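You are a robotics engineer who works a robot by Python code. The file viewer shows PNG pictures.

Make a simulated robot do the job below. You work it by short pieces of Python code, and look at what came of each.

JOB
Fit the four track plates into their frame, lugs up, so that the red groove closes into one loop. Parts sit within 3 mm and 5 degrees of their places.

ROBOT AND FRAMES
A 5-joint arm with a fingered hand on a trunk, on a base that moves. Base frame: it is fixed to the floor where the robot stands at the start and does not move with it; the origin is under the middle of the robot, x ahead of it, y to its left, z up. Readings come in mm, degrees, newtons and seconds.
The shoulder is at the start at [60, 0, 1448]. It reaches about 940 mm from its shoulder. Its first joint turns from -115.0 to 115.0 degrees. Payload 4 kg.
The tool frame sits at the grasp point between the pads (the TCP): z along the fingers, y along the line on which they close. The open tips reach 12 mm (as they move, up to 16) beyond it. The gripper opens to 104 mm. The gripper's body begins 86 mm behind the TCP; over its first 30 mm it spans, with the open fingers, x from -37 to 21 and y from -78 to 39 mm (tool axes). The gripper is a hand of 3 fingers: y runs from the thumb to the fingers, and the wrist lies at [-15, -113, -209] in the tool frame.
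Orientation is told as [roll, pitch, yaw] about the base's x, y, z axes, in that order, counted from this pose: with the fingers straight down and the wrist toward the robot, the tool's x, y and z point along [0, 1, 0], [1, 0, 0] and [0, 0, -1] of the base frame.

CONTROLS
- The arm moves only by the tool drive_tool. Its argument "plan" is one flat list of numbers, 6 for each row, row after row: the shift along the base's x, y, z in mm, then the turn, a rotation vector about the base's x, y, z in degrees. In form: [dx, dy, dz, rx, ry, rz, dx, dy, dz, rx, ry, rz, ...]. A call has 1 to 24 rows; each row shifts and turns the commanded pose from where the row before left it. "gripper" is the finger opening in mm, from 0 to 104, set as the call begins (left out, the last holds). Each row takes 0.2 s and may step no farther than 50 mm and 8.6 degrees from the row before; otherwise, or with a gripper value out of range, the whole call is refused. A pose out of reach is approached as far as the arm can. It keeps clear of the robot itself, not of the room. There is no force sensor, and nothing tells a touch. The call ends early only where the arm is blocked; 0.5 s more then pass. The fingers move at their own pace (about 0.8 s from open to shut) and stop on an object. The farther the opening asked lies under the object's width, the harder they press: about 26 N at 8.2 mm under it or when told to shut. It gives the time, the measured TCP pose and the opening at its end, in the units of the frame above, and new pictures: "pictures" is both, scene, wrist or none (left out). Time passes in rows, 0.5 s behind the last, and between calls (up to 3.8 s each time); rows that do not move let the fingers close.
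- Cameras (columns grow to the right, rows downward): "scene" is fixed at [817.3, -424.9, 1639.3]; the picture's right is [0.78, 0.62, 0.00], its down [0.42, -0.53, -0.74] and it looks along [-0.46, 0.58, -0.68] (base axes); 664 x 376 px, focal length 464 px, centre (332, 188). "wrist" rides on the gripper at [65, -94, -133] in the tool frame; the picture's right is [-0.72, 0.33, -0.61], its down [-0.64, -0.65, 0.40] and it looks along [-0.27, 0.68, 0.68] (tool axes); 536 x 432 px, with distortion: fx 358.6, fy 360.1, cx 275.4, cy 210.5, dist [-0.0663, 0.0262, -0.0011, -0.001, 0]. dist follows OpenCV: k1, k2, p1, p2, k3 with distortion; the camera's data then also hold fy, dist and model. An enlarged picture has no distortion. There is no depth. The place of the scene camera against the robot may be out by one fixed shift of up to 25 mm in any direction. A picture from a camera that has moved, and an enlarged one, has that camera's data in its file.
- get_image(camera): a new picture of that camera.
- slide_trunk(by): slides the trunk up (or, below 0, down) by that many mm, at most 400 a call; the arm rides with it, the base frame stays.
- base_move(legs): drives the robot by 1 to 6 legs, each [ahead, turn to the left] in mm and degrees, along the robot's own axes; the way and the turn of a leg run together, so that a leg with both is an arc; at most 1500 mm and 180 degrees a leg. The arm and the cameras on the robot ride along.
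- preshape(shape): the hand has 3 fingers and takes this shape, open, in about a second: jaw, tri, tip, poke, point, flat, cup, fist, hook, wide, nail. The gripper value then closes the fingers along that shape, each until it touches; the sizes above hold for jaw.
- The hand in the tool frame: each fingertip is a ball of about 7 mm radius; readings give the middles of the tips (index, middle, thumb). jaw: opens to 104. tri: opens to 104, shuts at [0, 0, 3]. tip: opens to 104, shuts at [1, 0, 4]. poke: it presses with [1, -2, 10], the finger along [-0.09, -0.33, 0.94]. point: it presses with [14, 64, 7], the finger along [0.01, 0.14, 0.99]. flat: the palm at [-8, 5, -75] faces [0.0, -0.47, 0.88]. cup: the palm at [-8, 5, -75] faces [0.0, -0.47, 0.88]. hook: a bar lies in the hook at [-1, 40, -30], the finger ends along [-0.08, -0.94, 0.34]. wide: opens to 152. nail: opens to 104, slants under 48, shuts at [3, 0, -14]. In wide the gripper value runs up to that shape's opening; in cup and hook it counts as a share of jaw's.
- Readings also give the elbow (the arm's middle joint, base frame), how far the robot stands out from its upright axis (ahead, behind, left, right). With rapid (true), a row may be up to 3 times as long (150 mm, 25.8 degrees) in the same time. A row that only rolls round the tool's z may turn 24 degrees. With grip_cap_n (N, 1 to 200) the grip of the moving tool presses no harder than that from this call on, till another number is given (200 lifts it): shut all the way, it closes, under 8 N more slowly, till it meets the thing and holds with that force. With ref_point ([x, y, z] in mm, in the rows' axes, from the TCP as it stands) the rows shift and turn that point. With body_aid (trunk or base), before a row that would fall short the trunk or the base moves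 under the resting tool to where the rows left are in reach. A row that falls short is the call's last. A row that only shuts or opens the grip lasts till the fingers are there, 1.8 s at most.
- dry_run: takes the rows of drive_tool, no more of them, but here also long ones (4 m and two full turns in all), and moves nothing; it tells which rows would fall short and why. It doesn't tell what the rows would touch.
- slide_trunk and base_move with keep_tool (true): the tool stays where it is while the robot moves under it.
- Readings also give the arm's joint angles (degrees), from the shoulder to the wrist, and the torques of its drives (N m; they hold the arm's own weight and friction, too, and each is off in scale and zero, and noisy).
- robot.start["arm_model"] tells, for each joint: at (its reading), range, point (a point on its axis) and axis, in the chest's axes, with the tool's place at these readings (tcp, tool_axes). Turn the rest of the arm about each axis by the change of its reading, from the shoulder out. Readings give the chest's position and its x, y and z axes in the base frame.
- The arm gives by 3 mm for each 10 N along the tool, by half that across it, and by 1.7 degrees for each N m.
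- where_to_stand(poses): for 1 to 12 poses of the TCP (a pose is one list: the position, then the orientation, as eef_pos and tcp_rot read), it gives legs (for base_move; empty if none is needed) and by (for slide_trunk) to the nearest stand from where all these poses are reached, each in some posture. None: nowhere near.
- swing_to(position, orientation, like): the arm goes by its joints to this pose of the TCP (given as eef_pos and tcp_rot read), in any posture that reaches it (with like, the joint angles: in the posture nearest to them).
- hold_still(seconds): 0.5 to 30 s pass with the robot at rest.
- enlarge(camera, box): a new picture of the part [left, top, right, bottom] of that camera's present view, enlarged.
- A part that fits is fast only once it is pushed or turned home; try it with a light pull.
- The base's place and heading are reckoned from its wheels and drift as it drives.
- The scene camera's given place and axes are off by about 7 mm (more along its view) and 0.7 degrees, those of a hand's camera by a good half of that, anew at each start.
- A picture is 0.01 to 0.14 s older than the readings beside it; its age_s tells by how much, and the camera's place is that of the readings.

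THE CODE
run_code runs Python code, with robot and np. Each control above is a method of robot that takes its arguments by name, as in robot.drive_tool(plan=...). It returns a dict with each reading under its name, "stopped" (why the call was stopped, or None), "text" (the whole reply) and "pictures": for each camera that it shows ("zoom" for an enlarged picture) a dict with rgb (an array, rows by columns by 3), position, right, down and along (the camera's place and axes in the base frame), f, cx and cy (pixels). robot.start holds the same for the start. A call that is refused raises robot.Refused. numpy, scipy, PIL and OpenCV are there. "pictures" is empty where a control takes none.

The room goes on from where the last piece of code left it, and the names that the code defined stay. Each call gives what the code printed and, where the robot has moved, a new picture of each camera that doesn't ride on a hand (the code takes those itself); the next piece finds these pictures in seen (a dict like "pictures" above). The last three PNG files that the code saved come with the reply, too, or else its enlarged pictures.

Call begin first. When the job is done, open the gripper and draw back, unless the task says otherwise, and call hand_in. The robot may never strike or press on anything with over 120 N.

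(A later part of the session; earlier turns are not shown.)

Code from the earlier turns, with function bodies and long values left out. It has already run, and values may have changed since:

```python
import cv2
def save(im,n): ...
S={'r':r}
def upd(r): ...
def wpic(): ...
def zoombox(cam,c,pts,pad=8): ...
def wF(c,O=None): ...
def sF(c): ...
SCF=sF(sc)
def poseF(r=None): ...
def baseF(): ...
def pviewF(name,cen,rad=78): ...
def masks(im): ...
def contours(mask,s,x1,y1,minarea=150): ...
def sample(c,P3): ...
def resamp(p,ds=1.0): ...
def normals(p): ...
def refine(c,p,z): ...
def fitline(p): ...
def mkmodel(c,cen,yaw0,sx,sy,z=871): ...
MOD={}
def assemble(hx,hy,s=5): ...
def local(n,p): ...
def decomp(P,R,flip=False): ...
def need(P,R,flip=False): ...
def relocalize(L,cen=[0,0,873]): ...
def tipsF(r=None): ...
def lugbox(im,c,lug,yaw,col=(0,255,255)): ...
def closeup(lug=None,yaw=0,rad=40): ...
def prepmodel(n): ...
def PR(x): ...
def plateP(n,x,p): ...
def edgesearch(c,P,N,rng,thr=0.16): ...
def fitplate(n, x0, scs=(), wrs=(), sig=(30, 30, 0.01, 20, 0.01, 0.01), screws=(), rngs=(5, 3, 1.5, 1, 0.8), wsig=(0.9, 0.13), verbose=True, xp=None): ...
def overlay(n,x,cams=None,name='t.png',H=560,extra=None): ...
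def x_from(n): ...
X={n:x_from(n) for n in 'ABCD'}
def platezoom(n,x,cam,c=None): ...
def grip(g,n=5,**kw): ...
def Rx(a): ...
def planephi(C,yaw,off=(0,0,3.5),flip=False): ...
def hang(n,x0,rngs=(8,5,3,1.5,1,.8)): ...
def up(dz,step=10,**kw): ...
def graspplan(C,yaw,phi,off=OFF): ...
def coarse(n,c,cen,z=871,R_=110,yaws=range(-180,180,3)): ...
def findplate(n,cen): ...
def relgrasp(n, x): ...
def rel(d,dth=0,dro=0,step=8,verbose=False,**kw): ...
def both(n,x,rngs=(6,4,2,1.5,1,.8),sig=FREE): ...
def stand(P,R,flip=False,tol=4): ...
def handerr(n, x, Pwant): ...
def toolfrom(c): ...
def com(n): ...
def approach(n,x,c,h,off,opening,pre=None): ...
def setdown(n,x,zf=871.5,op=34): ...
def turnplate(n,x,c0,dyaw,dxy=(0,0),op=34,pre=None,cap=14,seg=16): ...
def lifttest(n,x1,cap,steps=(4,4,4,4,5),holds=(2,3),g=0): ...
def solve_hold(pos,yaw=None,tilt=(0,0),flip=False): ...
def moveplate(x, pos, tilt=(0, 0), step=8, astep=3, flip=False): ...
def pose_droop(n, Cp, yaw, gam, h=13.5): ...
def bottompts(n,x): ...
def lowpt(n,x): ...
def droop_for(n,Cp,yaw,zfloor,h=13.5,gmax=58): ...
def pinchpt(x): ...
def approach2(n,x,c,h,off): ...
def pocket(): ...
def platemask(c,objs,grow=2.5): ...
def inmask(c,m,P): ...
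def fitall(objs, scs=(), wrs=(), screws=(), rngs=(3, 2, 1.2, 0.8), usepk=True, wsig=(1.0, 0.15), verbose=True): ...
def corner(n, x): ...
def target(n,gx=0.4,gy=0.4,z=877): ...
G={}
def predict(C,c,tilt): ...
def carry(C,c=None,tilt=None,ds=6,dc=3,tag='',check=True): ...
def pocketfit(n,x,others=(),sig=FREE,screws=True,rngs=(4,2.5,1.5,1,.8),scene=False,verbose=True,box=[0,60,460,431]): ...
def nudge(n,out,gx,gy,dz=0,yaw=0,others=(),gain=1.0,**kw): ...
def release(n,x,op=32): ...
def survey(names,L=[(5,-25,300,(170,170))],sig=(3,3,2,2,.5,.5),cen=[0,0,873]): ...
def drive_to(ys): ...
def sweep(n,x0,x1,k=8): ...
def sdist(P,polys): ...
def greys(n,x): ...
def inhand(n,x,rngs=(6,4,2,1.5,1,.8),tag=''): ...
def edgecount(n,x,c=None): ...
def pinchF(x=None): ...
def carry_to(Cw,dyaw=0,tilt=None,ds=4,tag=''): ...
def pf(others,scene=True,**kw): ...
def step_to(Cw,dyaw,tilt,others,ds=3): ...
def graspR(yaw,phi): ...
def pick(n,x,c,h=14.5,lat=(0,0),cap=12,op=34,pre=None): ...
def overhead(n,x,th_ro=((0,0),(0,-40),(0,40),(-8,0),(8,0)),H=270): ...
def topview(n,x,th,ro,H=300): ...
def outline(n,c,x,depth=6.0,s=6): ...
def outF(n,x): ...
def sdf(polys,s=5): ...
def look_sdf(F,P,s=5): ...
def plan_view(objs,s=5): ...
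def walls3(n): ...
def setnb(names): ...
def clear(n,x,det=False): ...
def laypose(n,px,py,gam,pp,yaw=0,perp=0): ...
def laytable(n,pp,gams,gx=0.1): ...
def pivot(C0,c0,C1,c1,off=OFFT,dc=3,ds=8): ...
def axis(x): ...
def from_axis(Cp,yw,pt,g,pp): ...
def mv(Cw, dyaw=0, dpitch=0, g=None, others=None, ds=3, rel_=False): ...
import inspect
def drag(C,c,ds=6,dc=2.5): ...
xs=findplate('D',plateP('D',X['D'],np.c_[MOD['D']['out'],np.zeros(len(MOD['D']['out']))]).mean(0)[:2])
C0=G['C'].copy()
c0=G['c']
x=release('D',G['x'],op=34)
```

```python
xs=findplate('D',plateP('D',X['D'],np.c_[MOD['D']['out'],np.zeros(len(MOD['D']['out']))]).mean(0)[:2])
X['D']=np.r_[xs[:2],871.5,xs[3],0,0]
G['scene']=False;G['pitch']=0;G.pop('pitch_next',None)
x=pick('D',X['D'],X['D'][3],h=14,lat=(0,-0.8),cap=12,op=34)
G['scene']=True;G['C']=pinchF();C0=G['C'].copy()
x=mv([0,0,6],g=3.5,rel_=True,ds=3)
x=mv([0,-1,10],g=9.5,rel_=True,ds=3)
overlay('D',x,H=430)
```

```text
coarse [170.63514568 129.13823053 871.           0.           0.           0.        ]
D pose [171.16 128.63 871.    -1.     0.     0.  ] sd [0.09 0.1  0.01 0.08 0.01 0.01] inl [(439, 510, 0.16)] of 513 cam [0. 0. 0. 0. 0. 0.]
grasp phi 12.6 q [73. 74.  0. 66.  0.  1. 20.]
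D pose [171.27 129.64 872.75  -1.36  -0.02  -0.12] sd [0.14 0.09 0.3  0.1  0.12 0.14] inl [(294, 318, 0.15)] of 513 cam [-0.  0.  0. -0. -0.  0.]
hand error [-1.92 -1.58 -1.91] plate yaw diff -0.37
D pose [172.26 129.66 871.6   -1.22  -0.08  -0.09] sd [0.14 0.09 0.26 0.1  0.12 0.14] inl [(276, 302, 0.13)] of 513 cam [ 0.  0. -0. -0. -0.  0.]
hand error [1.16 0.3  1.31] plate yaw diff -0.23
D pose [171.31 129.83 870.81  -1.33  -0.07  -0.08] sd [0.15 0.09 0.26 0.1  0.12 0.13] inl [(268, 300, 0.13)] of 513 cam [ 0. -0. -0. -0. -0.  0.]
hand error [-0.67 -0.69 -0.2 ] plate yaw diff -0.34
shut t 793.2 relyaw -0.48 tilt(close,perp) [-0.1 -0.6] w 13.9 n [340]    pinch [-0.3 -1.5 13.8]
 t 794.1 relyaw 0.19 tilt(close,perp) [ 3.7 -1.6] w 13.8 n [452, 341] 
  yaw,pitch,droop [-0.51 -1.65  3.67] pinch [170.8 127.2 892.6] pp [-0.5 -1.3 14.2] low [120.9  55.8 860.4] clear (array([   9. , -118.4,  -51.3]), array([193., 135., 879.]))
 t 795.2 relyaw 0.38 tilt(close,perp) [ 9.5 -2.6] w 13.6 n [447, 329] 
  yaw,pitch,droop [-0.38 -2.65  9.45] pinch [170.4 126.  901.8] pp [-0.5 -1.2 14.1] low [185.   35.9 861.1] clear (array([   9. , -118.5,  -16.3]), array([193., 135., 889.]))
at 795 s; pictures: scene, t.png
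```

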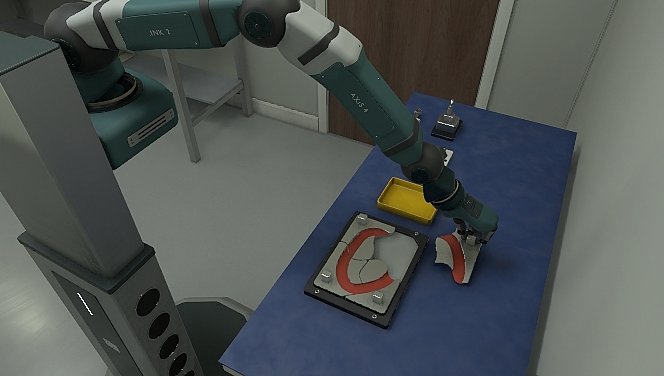

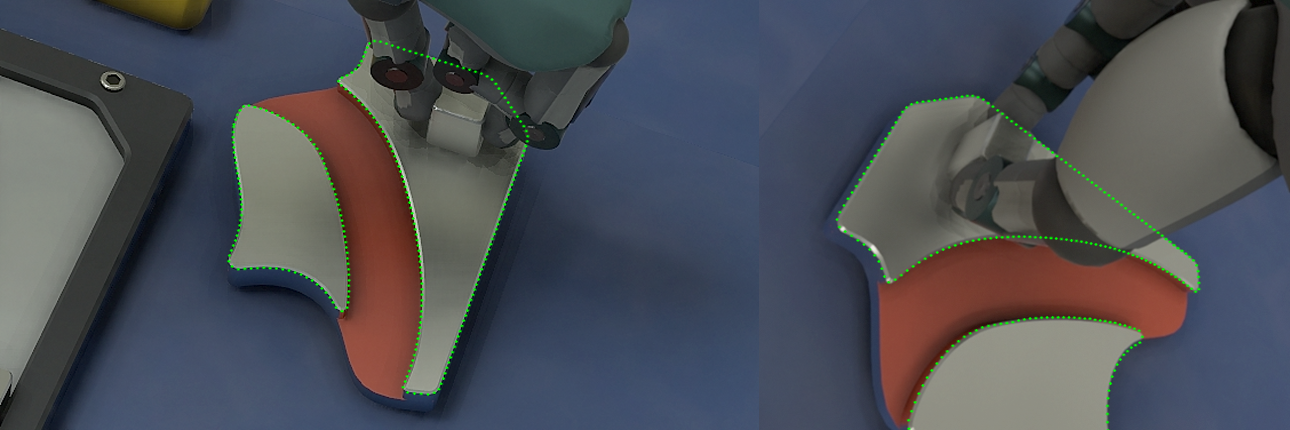

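```python
def okpp():
    d=np.linalg.norm(G['pp']-G['pp0'])
    if d>3.0: overlay('D',G['x'],H=430);raise Exception('pinch moved %.1f'%d)
x=mv([0,-2,10],dpitch=2,g=15.5,rel_=True,ds=3);okpp()
x=mv([0,-3,10],dpitch=1,g=21.5,rel_=True,ds=3);okpp()
x=mv([0,-3,10],dpitch=0,g=26,rel_=True,ds=3);okpp()
overlay('D',x,H=430)
```

```text
t 796.4 relyaw 0.68 tilt(close,perp) [16.3 -1.3] w 13.5 n [451, 317] 
  yaw,pitch,droop [-0.02 -1.45 16.27] pinch [170.2 123.7 913.2] pp [-0.5 -1.1 14.5] low [184.8  39.2 861.4] clear (array([   9. , -118.3,    9. ]), array([192., 134., 901.]))
 t 797.7 relyaw 0.39 tilt(close,perp) [23.  -0.4] w 13.9 n [418, 301] 
  yaw,pitch,droop [-0.21 -0.55 22.98] pinch [170.  120.4 923.1] pp [-0.6 -0.8 14.8] low [183.7  42.4 861.2] clear (array([   9. , -117.3,    9. ]), array([192., 132., 911.]))
 t 798.8 relyaw 0.31 tilt(close,perp) [28.4 -0.5] w 13.9 n [408, 306] 
  yaw,pitch,droop [-0.44 -0.59 28.38] pinch [170.4 117.5 932.6] pp [-0.6 -0.7 14.9] low [183.9  45.6 863.5] clear (array([   9. , -117.5,    9. ]), array([192., 130., 922.]))
at 799 s; pictures: scene, t.png
```

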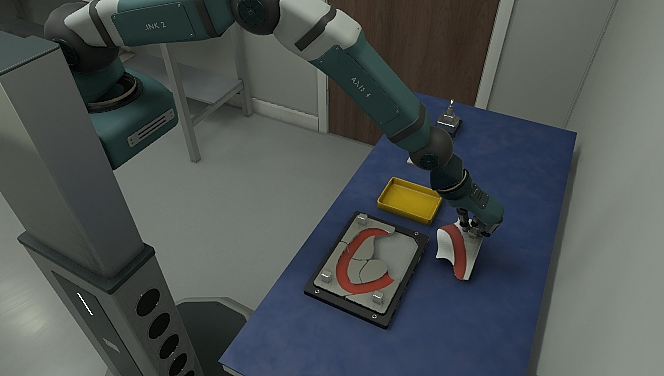

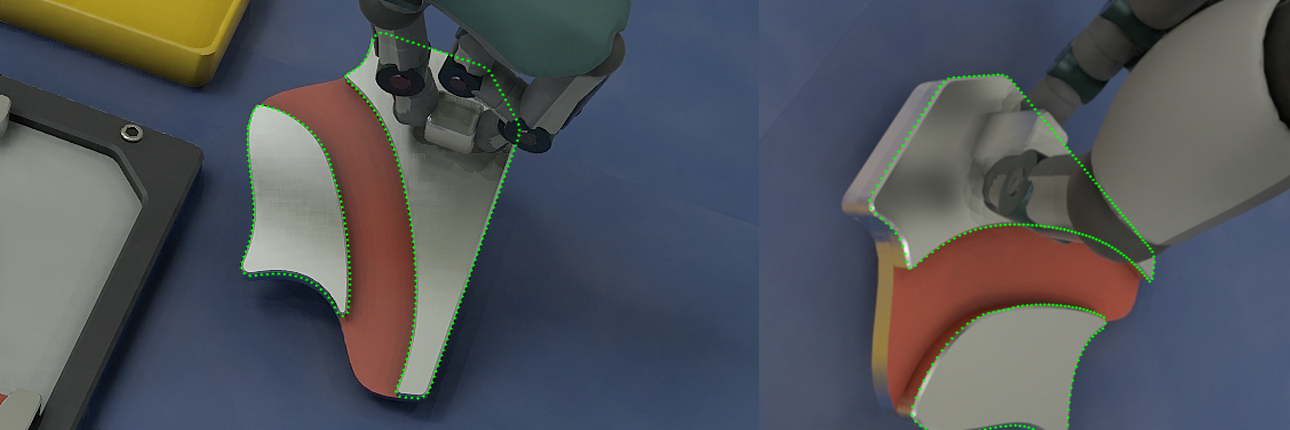

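```python
x=mv([0,-4,10],g=29,rel_=True,ds=3);okpp()
x=mv([0,-8,12],g=axis(G['x'])[2],rel_=True,ds=4);okpp()
overlay('D',x,H=430)
```

```text
t 800.1 relyaw -0.99 tilt(close,perp) [30.  -0.7] w 13.8 n [411, 322] 
  yaw,pitch,droop [-1.81 -0.13 29.98] pinch [170.5 113.7 942.6] pp [-0.8 -0.9 15.2] low [182.1  43.8 871.2] clear (array([   9. , -110.9,    9. ]), array([193., 127., 932.]))
 t 801.3 relyaw -1.11 tilt(close,perp) [30.8 -0.6] w 13.8 n [408, 331] 
  yaw,pitch,droop [-1.48  0.03 30.84] pinch [170.1 105.8 954. ] pp [-0.9 -0.8 15.4] low [182.   37.  881.4] clear (array([9., 9., 9.]), array([193., 119., 943.]))
at 801 s; pictures: scene, t.png
```

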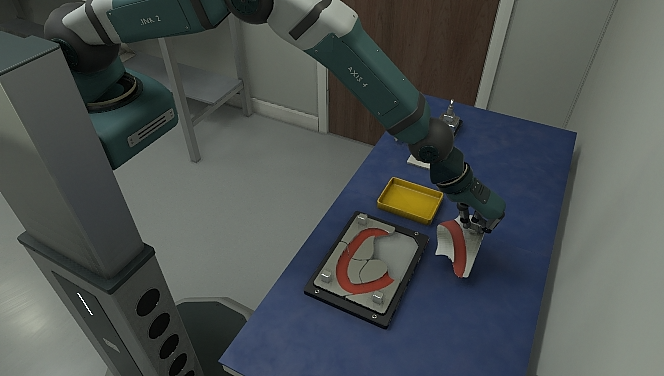

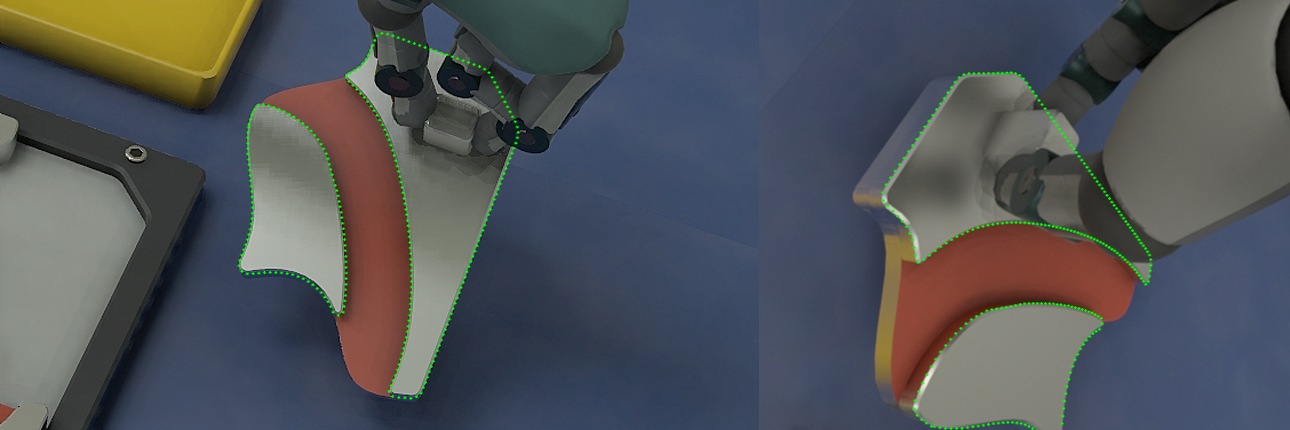

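```python
x=mv([120,95,956],dyaw=1.2,g=axis(G['x'])[2],ds=6);okpp()
x=mv([48,80,955],dyaw=-axis(G['x'])[0]*0.7,g=axis(G['x'])[2],others=['A','B','C'],ds=6);okpp()
overlay('D',x,H=430)
```

```text
t 803.4 relyaw -1.38 tilt(close,perp) [32.2 -1. ] w 13.8 n [404, 317] 
  yaw,pitch,droop [-0.82 -0.22 32.17] pinch [121.1  96.3 956.1] pp [-1.  -0.7 15.6] low [134.2  29.4 881.8] clear (array([9., 9., 9.]), array([144., 110., 946.]))
 t 806.5 relyaw -1.4 tilt(close,perp) [33.4 -1.2] w 13.8 n [389, 286] 
  gaps/yaw [ 5.84 -6.23 -0.77]
  pinchF [ 46.7  80.8 952.3] pp [-0.8 -0.8 15.6] low [ 59.4  15.2 876.9]
  others {'A': [-0.13, 0.37, 0.02], 'B': [-0.38, 0.46, 0.42], 'C': [-0.04, 0.08, 0.15]} inl {'D': 806, 'A': 685, 'B': 447, 'C': 475}
  yaw,pitch,droop [-0.79 -0.05 33.09] pinch [ 46.7  80.8 952.3] pp [-0.8 -0.8 15.6] low [ 59.4  15.2 876.9] clear (array([9., 9., 9.]), array([ 69.,  95., 942.]))
at 807 s; pictures: scene, t.png
```

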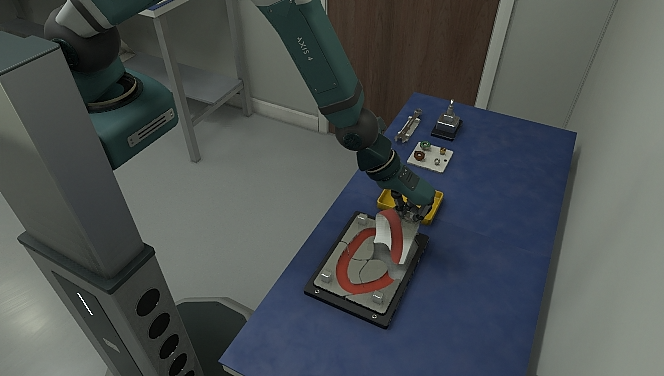

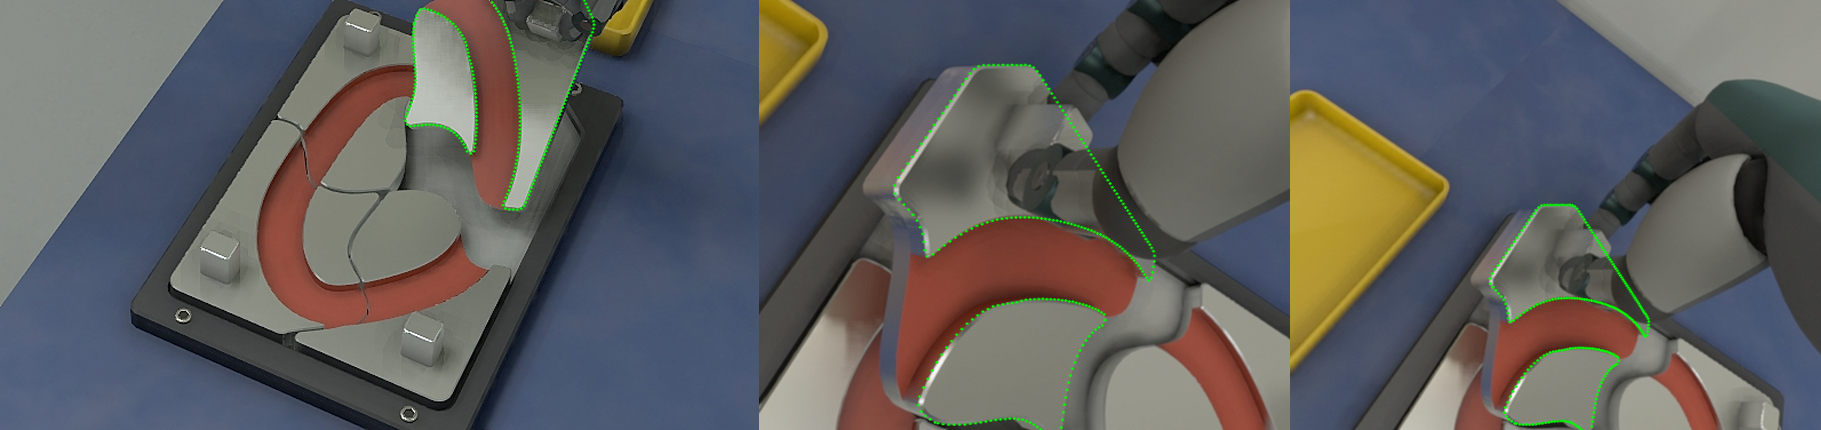

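```python
LT=laytable('D',G['pp'],[0,2,4,6,8,10,13,16,20,25,30,33])
a=axis(G['x'])
for Cp in ([50.5,70,947],[51,60,944],[51,56,942]):
    xp=from_axis(Cp,0,0,a[2],G['pp']);print(Cp,lowpt('D',xp).round(1),clear('D',xp,True))
x=mv([50.3,62,946],dyaw=0.7,g=a[2],others=['A','B','C'],ds=4);okpp()
overlay('D',x,H=430)
```

```text
gam 0 pinch y 77.6 z 893.5 clear [0.5 0.  0.6] y range (np.float64(76.9), np.float64(78.1)) low [ 12.  84. 866.]
gam 2 pinch y 76.6 z 896.9 clear [0.5 0.  0.7] y range (np.float64(76.1), np.float64(77.1)) low [ 66. -18. 866.]
gam 4 pinch y 76.1 z 900.2 clear [0.6 0.  9. ] y range (np.float64(75.1), np.float64(76.9)) low [ 66. -18. 866.]
gam 6 pinch y 75.1 z 903.5 clear [0.7 0.  9. ] y range (np.float64(74.1), np.float64(75.9)) low [ 66. -17. 866.]
gam 8 pinch y 92.4 z 906.8 clear [2.7 0.  9. ] y range (np.float64(73.1), np.float64(94.9)) low [ 66.   1. 866.]
gam 10 pinch y 103.4 z 910.0 clear [7.5 0.  9. ] y range (np.float64(72.1), np.float64(110.9)) low [ 66.  14. 866.]
gam 13 pinch y 105.4 z 914.7 clear [9. 0. 9.] y range (np.float64(70.1), np.float64(113.2)) low [ 66.  18. 866.]
gam 16 pinch y 102.6 z 919.3 clear [9. 0. 9.] y range (np.float64(68.1), np.float64(113.2)) low [ 66.  18. 866.]
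gam 20 pinch y 98.9 z 925.1 clear [9. 0. 9.] y range (np.float64(64.9), np.float64(113.2)) low [ 66.  18. 866.]
gam 25 pinch y 93.6 z 932.1 clear [9. 0. 9.] y range (np.float64(60.4), np.float64(113.2)) low [ 66.  18. 867.]
gam 30 pinch y 87.1 z 938.5 clear [9.  0.1 9. ] y range (np.float64(55.4), np.float64(113.2)) low [ 66.  18. 867.]
gam 33 pinch y 67.4 z 942.1 clear [9.  0.1 9. ] y range (np.float64(51.9), np.float64(113.2)) low [ 66.   2. 867.]
[50.5, 70, 947] [ 64.1   4.6 871.6] (array([9., 9., 9.]), array([ 73.,  84., 937.]))
[51, 60, 944] [ 64.6  -5.4 868.6] (array([3.5, 2.5, 9. ]), array([ 44.,  -3., 877.]))
[51, 56, 942] [ 64.6  -9.4 866.6] (array([1.1, 2. , 9. ]), array([ 42.,  -4., 877.]))
 t 808.1 relyaw -1.7 tilt(close,perp) [32.3 -1.3] w 13.8 n [406, 279] 
  gaps/yaw [ 2.11 12.22  0.21]
  pinchF [ 50.6  62.  947.1] pp [-1.1 -0.3 16.3] low [ 64.9  -4.5 871.8]
  others {'A': [-0.22, 0.44, 0.02], 'B': [-0.08, 0.39, 0.25], 'C': [-0.05, 0.1, 0.12]} inl {'D': 816, 'A': 685, 'B': 420, 'C': 457}
  yaw,pitch,droop [ 0.16 -0.15 32.23] pinch [ 50.6  62.  947.1] pp [-1.1 -0.3 16.3] low [ 64.9  -4.5 871.8] clear (array([5.1, 9. , 9. ]), array([ 46.,  -2., 878.]))
at 808 s; pictures: scene, t.png
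```

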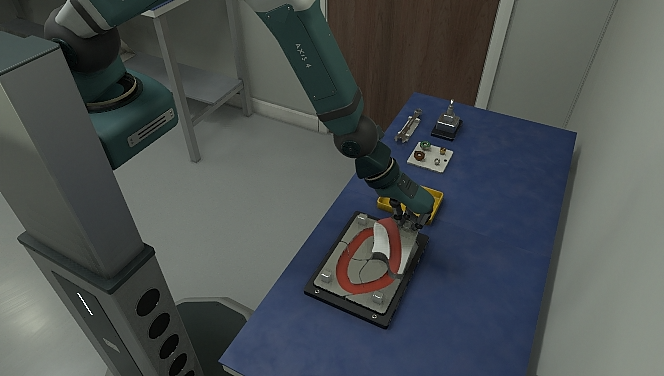

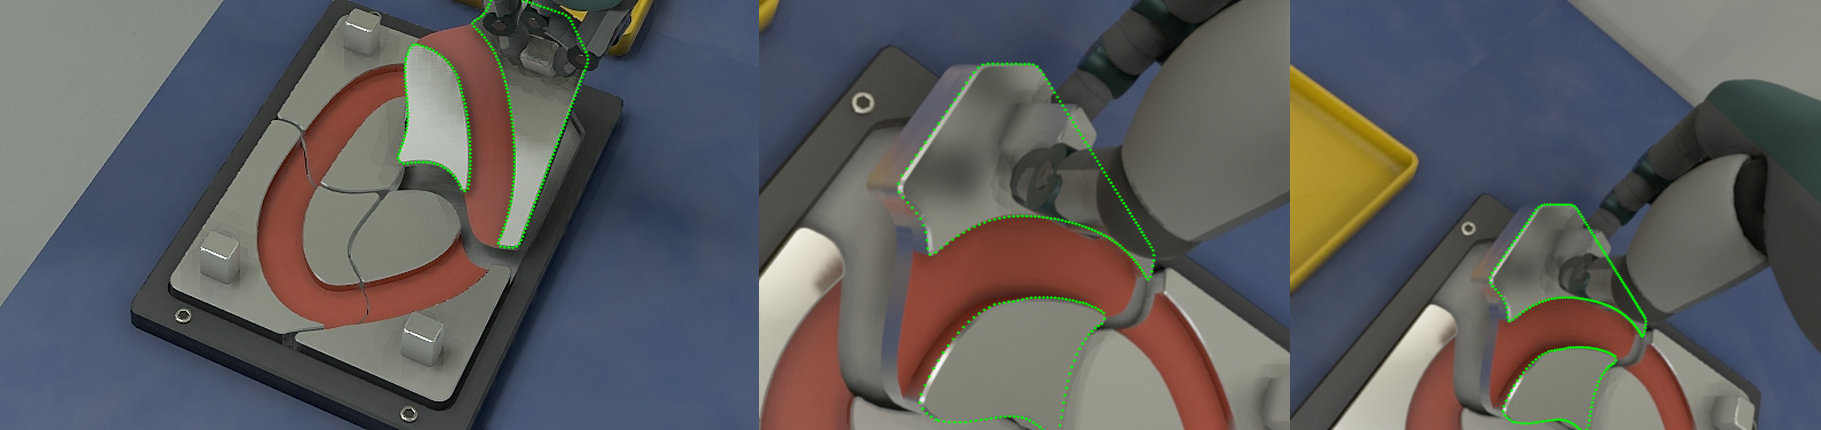

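```python
x=mv([51.5,60,938.5],g=29.5,others=['A','B','C'],ds=3)
x=mv([51.8,65,930],dyaw=np.clip(-0.6*axis(G['x'])[0],-1,1),g=23.3,others=['A','B','C'],ds=3)
x=mv([51.9,69.5,921],dyaw=np.clip(-0.6*axis(G['x'])[0],-1,1),g=17,others=['A','B','C'],ds=3)
overlay('D',x,H=430)
```

```text
t 809.1 relyaw -0.27 tilt(close,perp) [30.1 -0.7] w 13.7 n [394, 268] 
  gaps/yaw [ 2.52 14.56  1.78]
  pinchF [ 50.9  59.5 939.1] pp [-1.2 -0.1 16. ] low [ 67.8 -10.2 867.1]
  others {'A': [-0.19, 0.4, 0.03], 'B': [-0.18, 0.43, 0.34], 'C': [-0.07, 0.1, 0.14]} inl {'D': 713, 'A': 701, 'B': 450, 'C': 462}
  yaw,pitch,droop [ 1.58 -0.77 29.7 ] pinch [ 50.9  59.5 939.1] pp [-1.2 -0.1 16. ] low [ 67.8 -10.2 867.1] clear (array([ 2.4, -1. ,  9. ]), array([  2.,   8., 878.]))
 t 810.4 relyaw -0.41 tilt(close,perp) [22.9 -0.7] w 13.7 n [408, 294] 
  gaps/yaw [1.05 9.32 0.85]
  pinchF [ 51.8  65.2 929.9] pp [-1.2 -0.3 15.9] low [ 67.6 -12.8 867.1]
  others {'A': [-0.27, 0.37, 0.06], 'B': [0.13, 0.21, 0.14], 'C': [-0.06, 0.08, 0.15]} inl {'D': 733, 'A': 694, 'B': 467, 'C': 473}
  yaw,pitch,droop [ 0.69 -0.75 22.74] pinch [ 51.8  65.2 929.9] pp [-1.2 -0.3 15.9] low [ 67.6 -12.8 867.1] clear (array([ 1.7, -1. ,  9. ]), array([  1.,  14., 878.]))
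 t 811.6 relyaw 0.14 tilt(close,perp) [16.7 -0.5] w 13.7 n [419, 299] 
  gaps/yaw [1.35 6.4  0.69]
  pinchF [ 51.6  68.7 920.3] pp [-1.  -0.5 15.5] low [ 67.  -15.3 866.3]
  others {'A': [-0.18, 0.47, 0.03], 'B': [0.19, 0.08, 0.09], 'C': [-0.06, 0.08, 0.15]} inl {'D': 808, 'A': 612, 'B': 461, 'C': 478}
  yaw,pitch,droop [ 0.57 -0.77 16.91] pinch [ 51.6  68.7 920.3] pp [-1.  -0.5 15.5] low [ 67.  -15.3 866.3] clear (array([ 1. , -0.4,  9. ]), array([  1.,  17., 877.]))
at 812 s; pictures: scene, t.png
```

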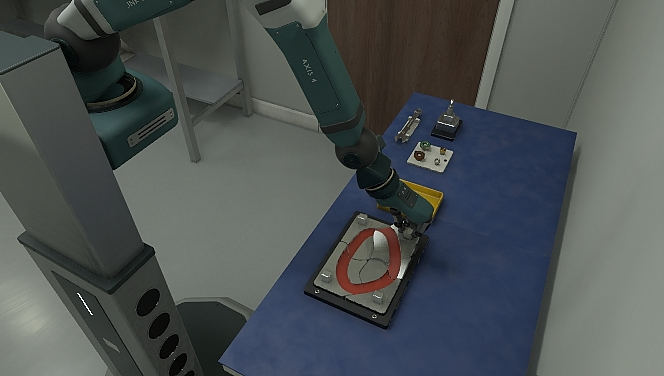

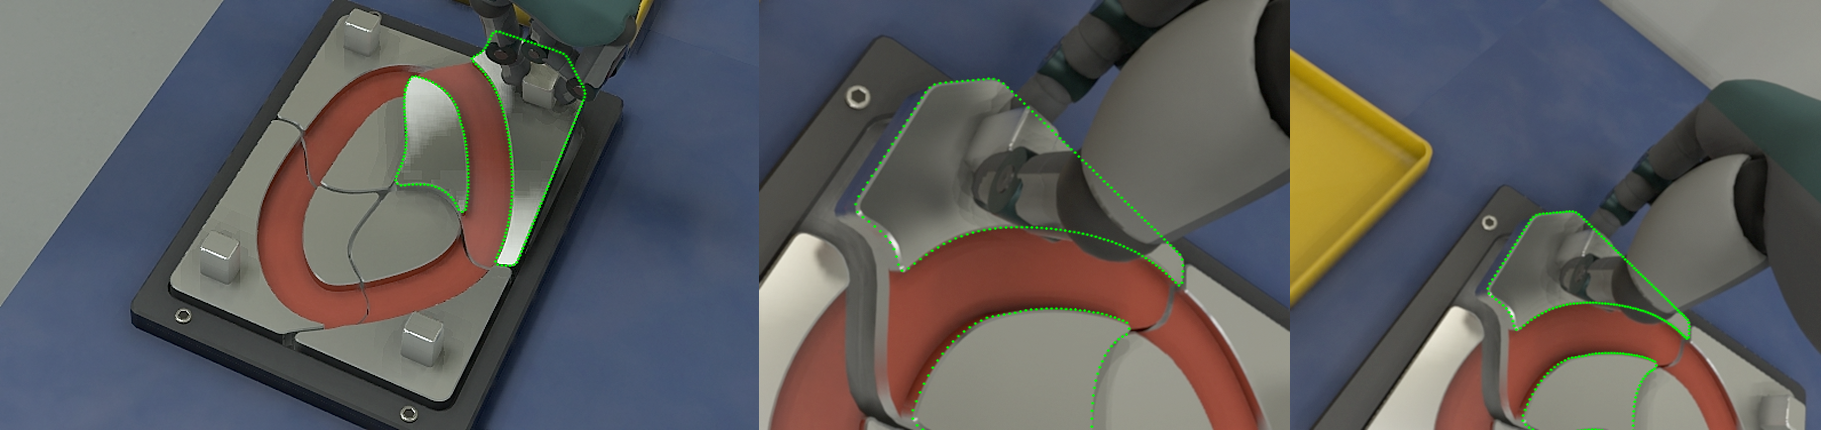

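```python
x=mv([52.5,72.0,912.5],dpitch=0.6,dyaw=-0.3,g=11.7,others=['A','B','C'],ds=3)
x=mv([52.5,74.0,906.5],dpitch=np.clip(-axis(G['x'])[1]*0.7,-.7,.7),dyaw=np.clip(-0.6*axis(G['x'])[0],-1,1),g=8,others=['A','B','C'],ds=2)
overlay('D',x,H=430)
```

```text
t 812.6 relyaw -0.53 tilt(close,perp) [12.  -0.5] w 13.7 n [416, 309] 
  gaps/yaw [-0.75  4.23 -0.44]
  pinchF [ 53.2  72.  913.6] pp [-0.9 -0.5 15.5] low [ 66.8 -16.4 866.5]
  others {'A': [-0.22, 0.42, 0.06], 'B': [-0.06, 0.2, 0.22], 'C': [-0.05, 0.07, 0.16]} inl {'D': 857, 'A': 615, 'B': 491, 'C': 470}
  yaw,pitch,droop [-0.54 -1.   12.34] pinch [ 53.2  72.  913.6] pp [-0.9 -0.5 15.5] low [ 66.8 -16.4 866.5] clear (array([ 1. , -0.5,  9. ]), array([ 68., -19., 877.]))
 t 814.1 relyaw -0.04 tilt(close,perp) [6.7 0.2] w 13.5 n [431, 293] 
  gaps/yaw [1.21 2.58 0.65]
  pinchF [ 51.9  74.1 905.7] pp [-0.8 -0.5 15.8] low [ 67.  -17.8 866.4]
  others {'A': [-0.25, 0.4, 0.07], 'B': [-0.18, 0.18, 0.27], 'C': [-0.05, 0.07, 0.16]} inl {'D': 845, 'A': 624, 'B': 504, 'C': 471}
  yaw,pitch,droop [ 0.6  -0.83  7.15] pinch [ 51.9  74.1 905.7] pp [-0.8 -0.5 15.8] low [ 67.  -17.8 866.4] clear (array([-0. , -0.4,  9. ]), array([ -9.,  40., 877.]))
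at 814 s; pictures: scene, t.png
```

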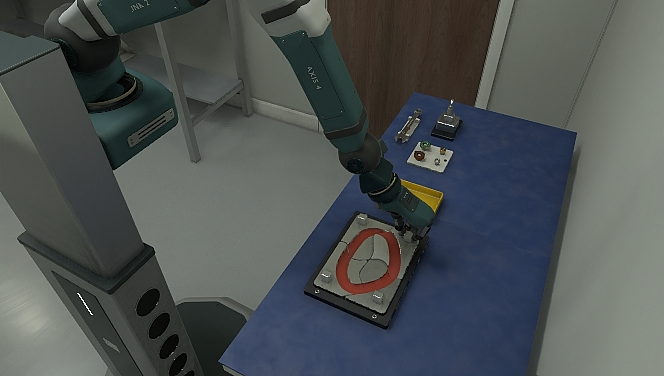

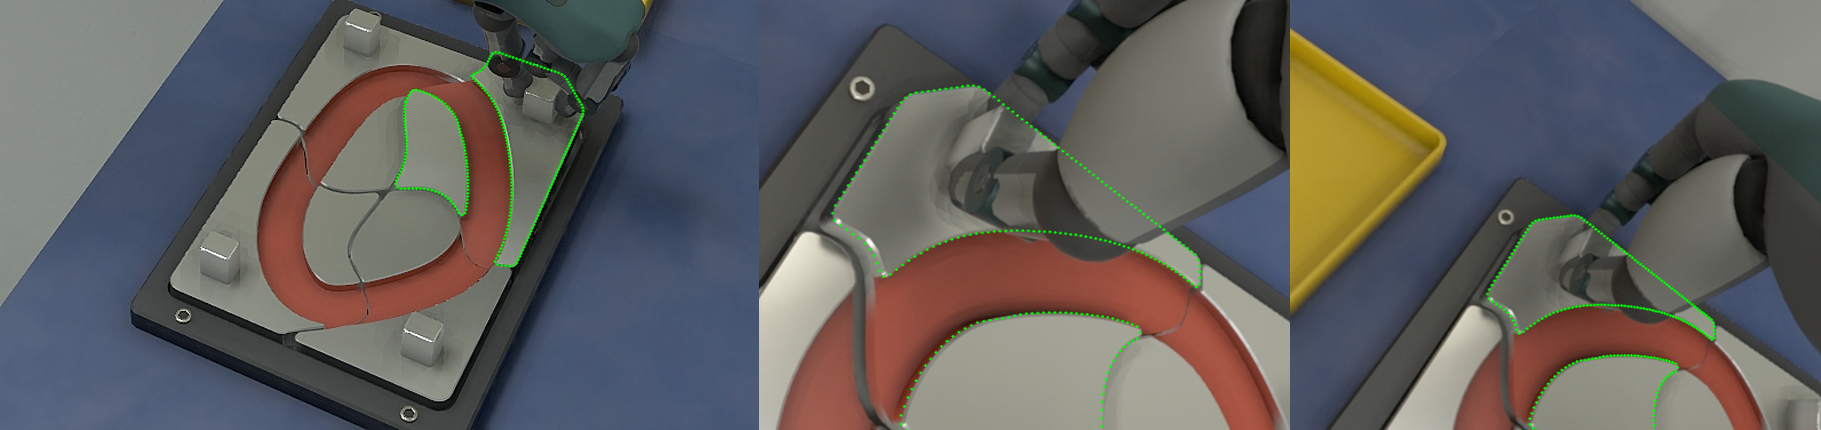

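```python
x=mv([52.6,75.4,902.5],dpitch=0.3,dyaw=-0.2,g=5.2,others=['A','B','C'],ds=2)
x=mv([52.7,76.2,899.3],g=3.2,others=['A','B','C'],ds=2)
overlay('D',x,H=430)
```

```text
t 814.9 relyaw -0.94 tilt(close,perp) [4.7 0.9] w 13.5 n [423, 297] 
  gaps/yaw [-0.63  2.04 -0.34]
  pinchF [ 53.3  75.4 902.8] pp [-0.8 -0.6 15.9] low [ 66.6 -18.  866.4]
  others {'A': [-0.25, 0.4, 0.07], 'B': [-0.15, 0.17, 0.26], 'C': [-0.04, 0.05, 0.17]} inl {'D': 858, 'A': 614, 'B': 499, 'C': 470}
  yaw,pitch,droop [-0.36 -0.39  5.28] pinch [ 53.3  75.4 902.8] pp [-0.8 -0.6 15.9] low [ 66.6 -18.  866.4] clear (array([ 0.8, -0.3,  9. ]), array([ 42.,  -5., 873.]))
 t 815.7 relyaw 0.02 tilt(close,perp) [2.6 0.4] w 13.6 n [432, 345] 
  gaps/yaw [0.89 1.06 0.53]
  pinchF [ 52.   76.5 899.1] pp [-1.  -0.6 16.1] low [ 66.9 -17.9 866.2]
  others {'A': [-0.2, 0.4, 0.05], 'B': [-0.39, 0.23, 0.37], 'C': [-0.06, 0.07, 0.15]} inl {'D': 918, 'A': 595, 'B': 495, 'C': 474}
  yaw,pitch,droop [ 0.53 -0.29  3.  ] pinch [ 52.   76.5 899.1] pp [-1.  -0.6 16.1] low [ 66.9 -17.9 866.2] clear (array([ 0.3, -0.3,  9. ]), array([ -8.,  39., 877.]))
at 816 s; pictures: scene, t.png
```

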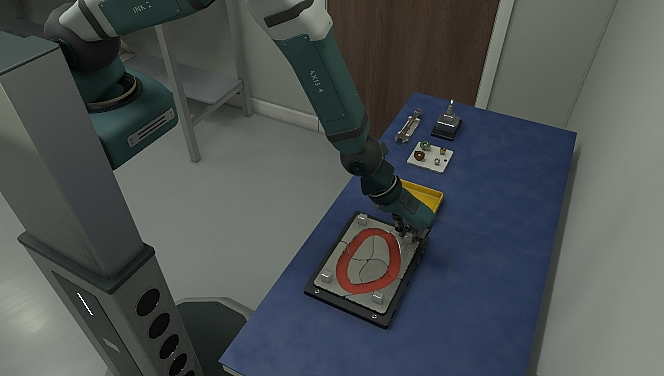

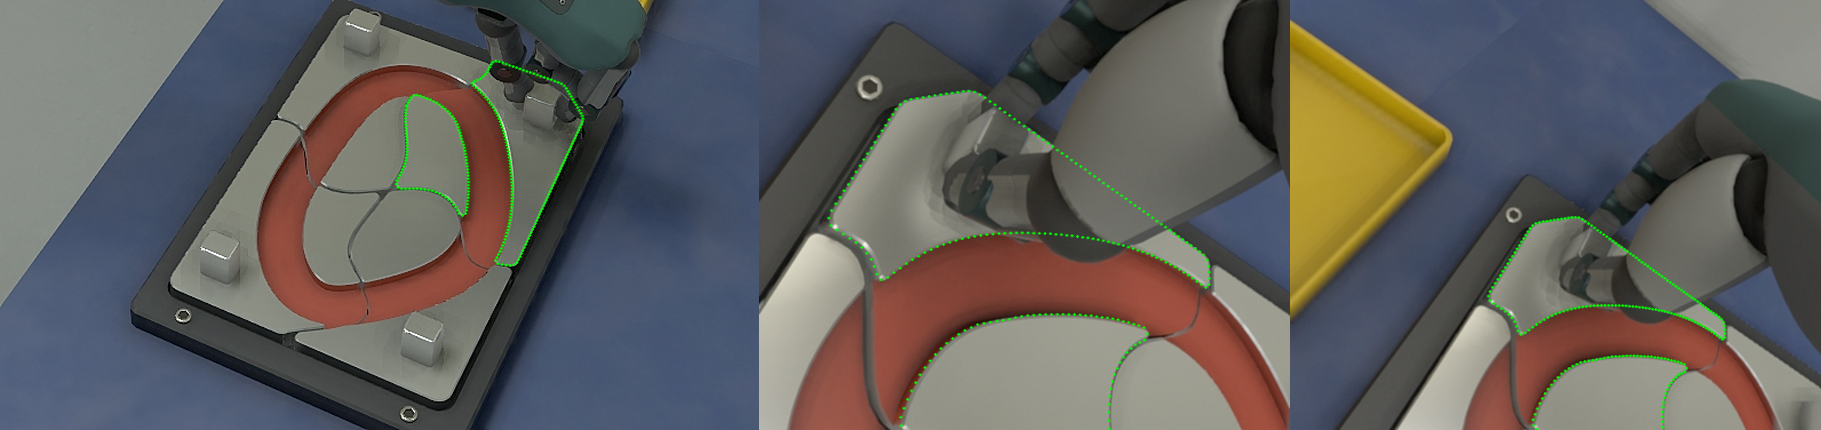

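```python
x=mv([0.15,0.5,-2.7],rel_=True,g=1.4,others=['A','B','C'],ds=2)
if axis(x)[2]<2.2:
    x=mv([0,0.4,-2.6],rel_=True,g=0,others=['A','B','C'],ds=2)
print(x.round(2),corner('D',x))
overlay('D',x,H=430)
```

```text
t 816.3 relyaw -0.34 tilt(close,perp) [1.  0.4] w 13.5 n [434, 335] 
  gaps/yaw [0.07 1.46 0.23]
  pinchF [ 52.5  77.  896.7] pp [-1.1 -0.2 16.1] low [  3.6   2.8 866.2]
  others {'A': [-0.26, 0.3, 0.07], 'B': [-0.36, 0.31, 0.36], 'C': [-0.05, 0.06, 0.16]} inl {'D': 883, 'A': 585, 'B': 493, 'C': 473}
  yaw,pitch,droop [ 0.22 -0.63  1.55] pinch [ 52.5  77.  896.7] pp [-1.1 -0.2 16.1] low [  3.6   2.8 866.2] clear (array([ 0.4, -0.6,  1.2]), array([  9.,   4., 877.]))
 t 817.0 relyaw -0.43 tilt(close,perp) [ 0.1 -0.5] w 13.6 n [381, 338] 
  gaps/yaw [-0.46  2.08  0.03]
  pinchF [ 52.6  77.  893.9] pp [-1.4 -0.1 16.1] low [-13.   52.8 865.1]
  others {'A': [-0.28, 0.1, 0.08], 'B': [-0.22, 0.19, 0.19], 'C': [-0.05, 0.07, 0.15]} inl {'D': 931, 'A': 655, 'B': 551, 'C': 469}
  yaw,pitch,droop [ 0.03 -0.67  0.18] pinch [ 52.6  77.  893.9] pp [-1.4 -0.1 16.1] low [-13.   52.8 865.1] clear (array([-0.6, -0.7,  2. ]), array([ 59., -21., 872.]))
[ 54.23  77.11 877.81   0.03   0.18  -0.67] [-0.46  2.08  0.03]
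at 817 s; pictures: scene, t.png
```

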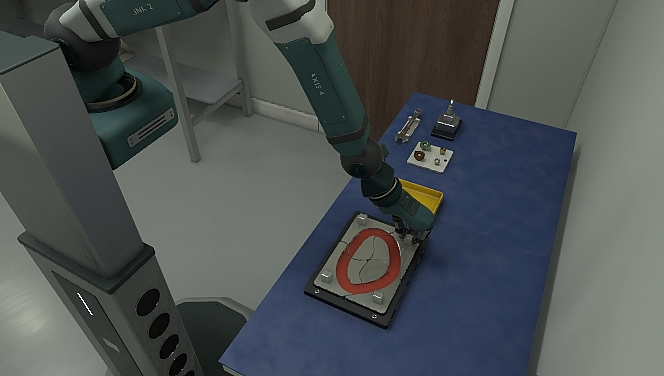

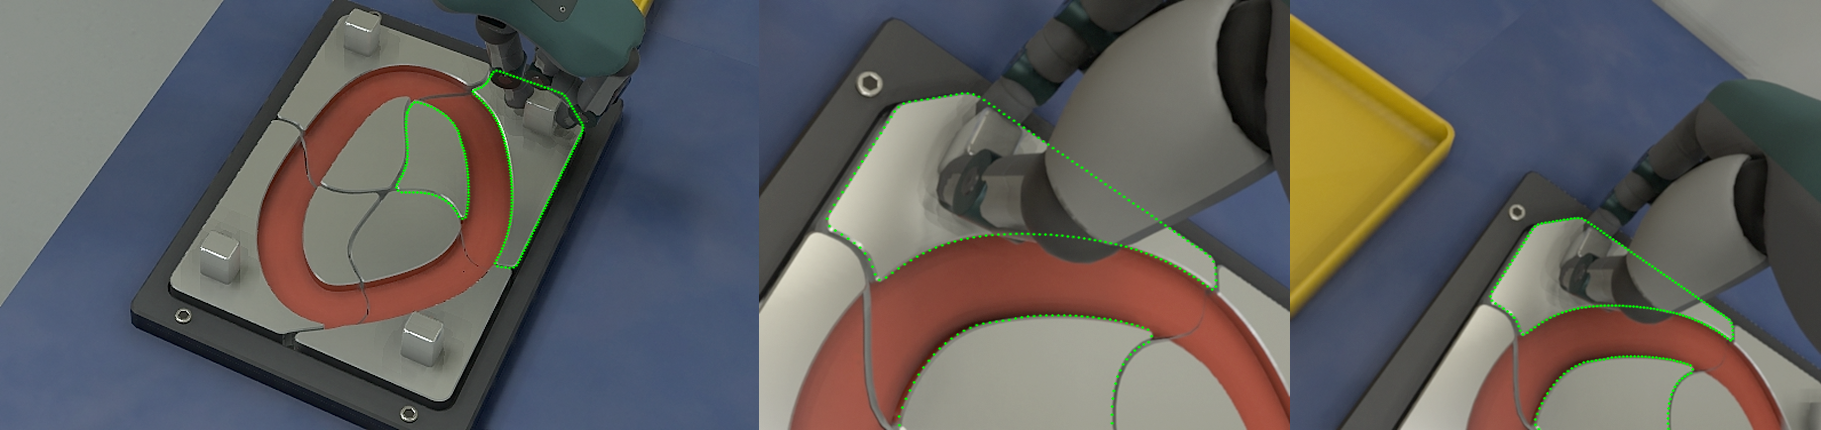

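```python
x=mv([-0.1,1.4,0.1],rel_=True,g=0,others=['A','B','C'],ds=1.5)
print(x.round(2),corner('D',x))
if corner('D',x)[1]>1.3:
    x=mv([0,0.8,0],rel_=True,g=0,others=['A','B','C'],ds=1.5)
    print(x.round(2),corner('D',x))
overlay('D',x,H=430)
```

```text
t 817.5 relyaw -0.45 tilt(close,perp) [-0.6  0.8] w 13.6 n [428, 337] 
  gaps/yaw [-0.12  0.65  0.14]
  pinchF [ 52.8  78.2 894. ] pp [-1.1 -0.3 15.9] low [-13.4  62.  866. ]
  others {'A': [-0.31, 0.18, 0.09], 'B': [-0.12, 0.28, 0.21], 'C': [-0.05, 0.06, 0.17]} inl {'D': 878, 'A': 648, 'B': 577, 'C': 471}
  yaw,pitch,droop [ 0.14 -0.21 -0.08] pinch [ 52.8  78.2 894. ] pp [-1.1 -0.3 15.9] low [-13.4  62.  866. ] clear (array([ 0.8, -0.5,  0.7]), array([  3.,  80., 870.]))
[ 53.94  78.5  878.12   0.14  -0.08  -0.21] [-0.12  0.65  0.14]
at 818 s; pictures: scene, t.png
```

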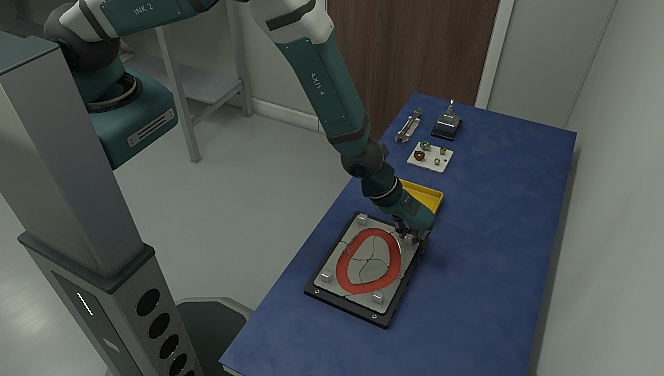

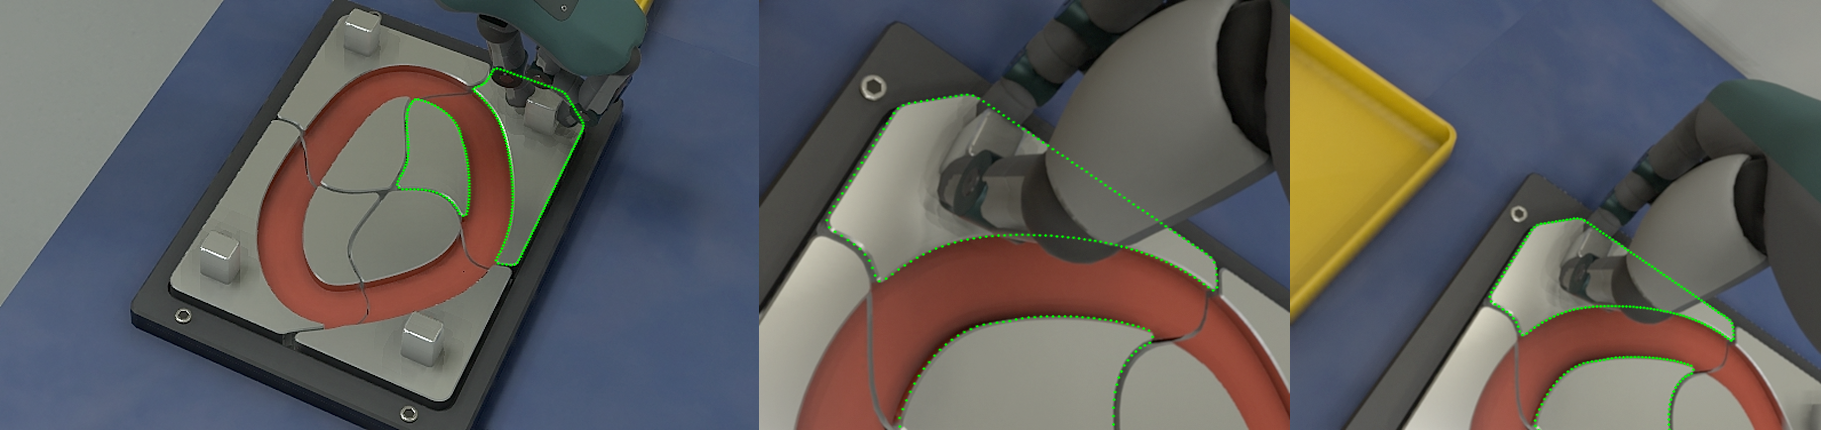

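```python
x=release('D',G['x'],op=34);print();G['pitch']=0;G.pop('pitch_next',None)
X['D']=np.r_[x[:2],877.9,x[3],0,0];print(X['D'].round(2))
rel([0,0,60],step=20)
out=survey(['A','B','C','D'])
w=wpic()
zs=sF(zoombox('scene',SCF,[[sx*90,sy*125,875] for sx in(-1,1) for sy in (-1,1)],4))
zw=wF(zoombox('wrist',wF(w),[[sx*90,sy*125,875] for sx in(-1,1) for sy in (-1,1)],2))
save(np.hstack([cv2.resize(zs['rgb'],None,fx=600/zs['rgb'].shape[0],fy=600/zs['rgb'].shape[0],interpolation=cv2.INTER_CUBIC),cv2.resize(zw['rgb'],None,fx=600/zw['rgb'].shape[0],fy=600/zw['rgb'].shape[0],interpolation=cv2.INTER_CUBIC)]),'t.png')
```

```text
released t 819.7 relyaw -0.49 tilt(close,perp) [-0.4  0.5] w 33.6 n [421, 308] 
[ 54.41  77.69 877.9    0.08   0.     0.  ]
  A [ 52.84 -83.28 878.4   -0.04  -0.34  -0.13] sd [0.1  0.09 0.25 0.07 0.23 0.21] inl [364, 409, 131, 254, 103]
  B [-55.02  84.71 878.83   0.18  -0.26   0.11] sd [0.07 0.1  0.22 0.05 0.2  0.21] inl [486, 74, 456, 107, 192]
  C [-54.63 -85.47 878.4    0.39  -0.76   0.23] sd [0.08 0.11 0.28 0.05 0.26 0.32] inl [479, 221, 102, 469]
  D [ 54.33  78.86 877.38   0.13   0.5   -1.13] sd [0.09 0.11 0.26 0.06 0.18 0.22] inl [435, 98, 351, 5, 412]
  cam [ 1.41 -0.55 -0.56  0.15  0.02 -0.01] pocket inl [] screws 4
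    A gaps/yaw [ 0.07  0.3  -0.04]
    B gaps/yaw [-0.08  0.65  0.18]
    C gaps/yaw [ 0.3  -0.1   0.39]
    D gaps/yaw [-0.52  0.29  0.13]
at 826 s; pictures: scene, t.png
```

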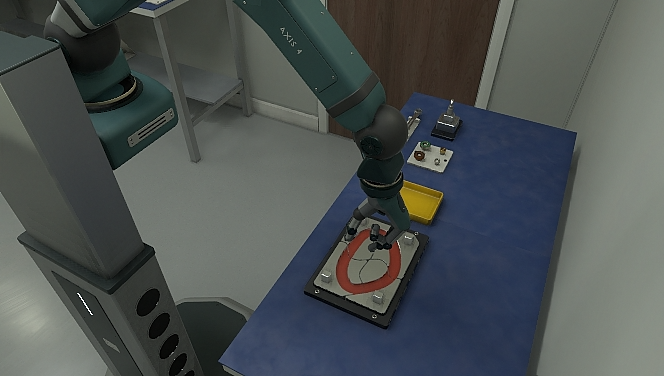

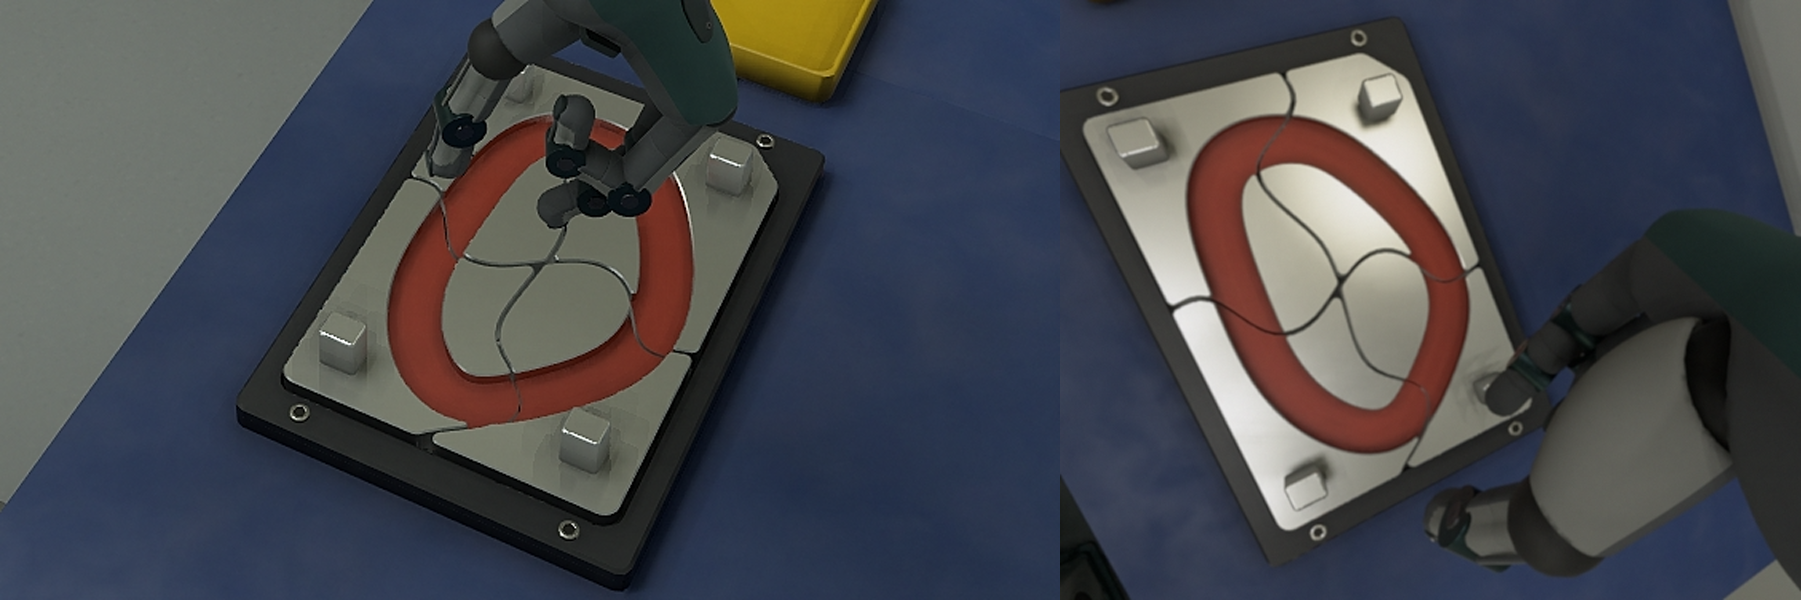

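```python
for n in 'ABCD': X[n]=np.r_[out[n][:2],877.9,out[n][3],0,0]
rel([-40,0,70],step=20)
upd(robot.drive_tool(plan=[0]*24,gripper=104))
rel([-130,-20,30],step=25);print(poseF()[0].round(1),S['r']['stopped'],S['r']['grip_width'])
upd(robot.hold_still(seconds=2))
zs=sF(zoombox('scene',SCF,[[sx*90,sy*125,875] for sx in(-1,1) for sy in (-1,1)],4))
o2=fitall([(n,X[n],(.3,.3,3,1,2,2)) for n in 'ABCD'],[zs],[],[],rngs=(2,1.2,.8),usepk=False)
for n in 'ABCD': print(n,corner(n,o2[n]),'tilt',o2[n][4:].round(2),'z',o2[n][2].round(2))
z2=robot.enlarge(camera='scene',box=[370,85,600,235])['pictures']['zoom']['rgb']
save(np.hstack([cv2.resize(zs['rgb'],None,fx=520/zs['rgb'].shape[0],fy=520/zs['rgb'].shape[0],interpolation=cv2.INTER_CUBIC),cv2.resize(z2,None,fx=520/z2.shape[0],fy=520/z2.shape[0],interpolation=cv2.INTER_CUBIC)]),'t.png')
st=robot.start['pictures'].get('scene')
if st is not None: save(st['rgb'],'start.png')
```

```text
[-164.5  -90.1 1110.6] None 98.1
  A [ 53.12 -83.34 877.68  -0.11   0.49   0.53] sd [0.11 0.28 0.45 0.09 0.13 0.23] inl [425]
  B [-54.9   84.74 878.74   0.1    0.44   0.05] sd [0.14 0.27 0.32 0.09 0.12 0.16] inl [447]
  C [-54.66 -85.56 878.41   0.17   0.26   0.23] sd [0.14 0.26 0.41 0.1  0.12 0.23] inl [494]
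  D [ 54.29  78.64 877.47  -0.07   1.91   0.89] sd [0.1  0.28 0.38 0.1  0.28 0.26] inl [415]
A [-0.17  0.22 -0.11] tilt [0.49 0.53] z 877.68
B [0.07 0.6  0.1 ] tilt [0.44 0.05] z 878.74
C [ 0.2  -0.12  0.17] tilt [0.26 0.23] z 878.41
D [-0.57  0.59 -0.07] tilt [1.91 0.89] z 877.47
at 833 s; pictures: scene, t.png, start.png
```

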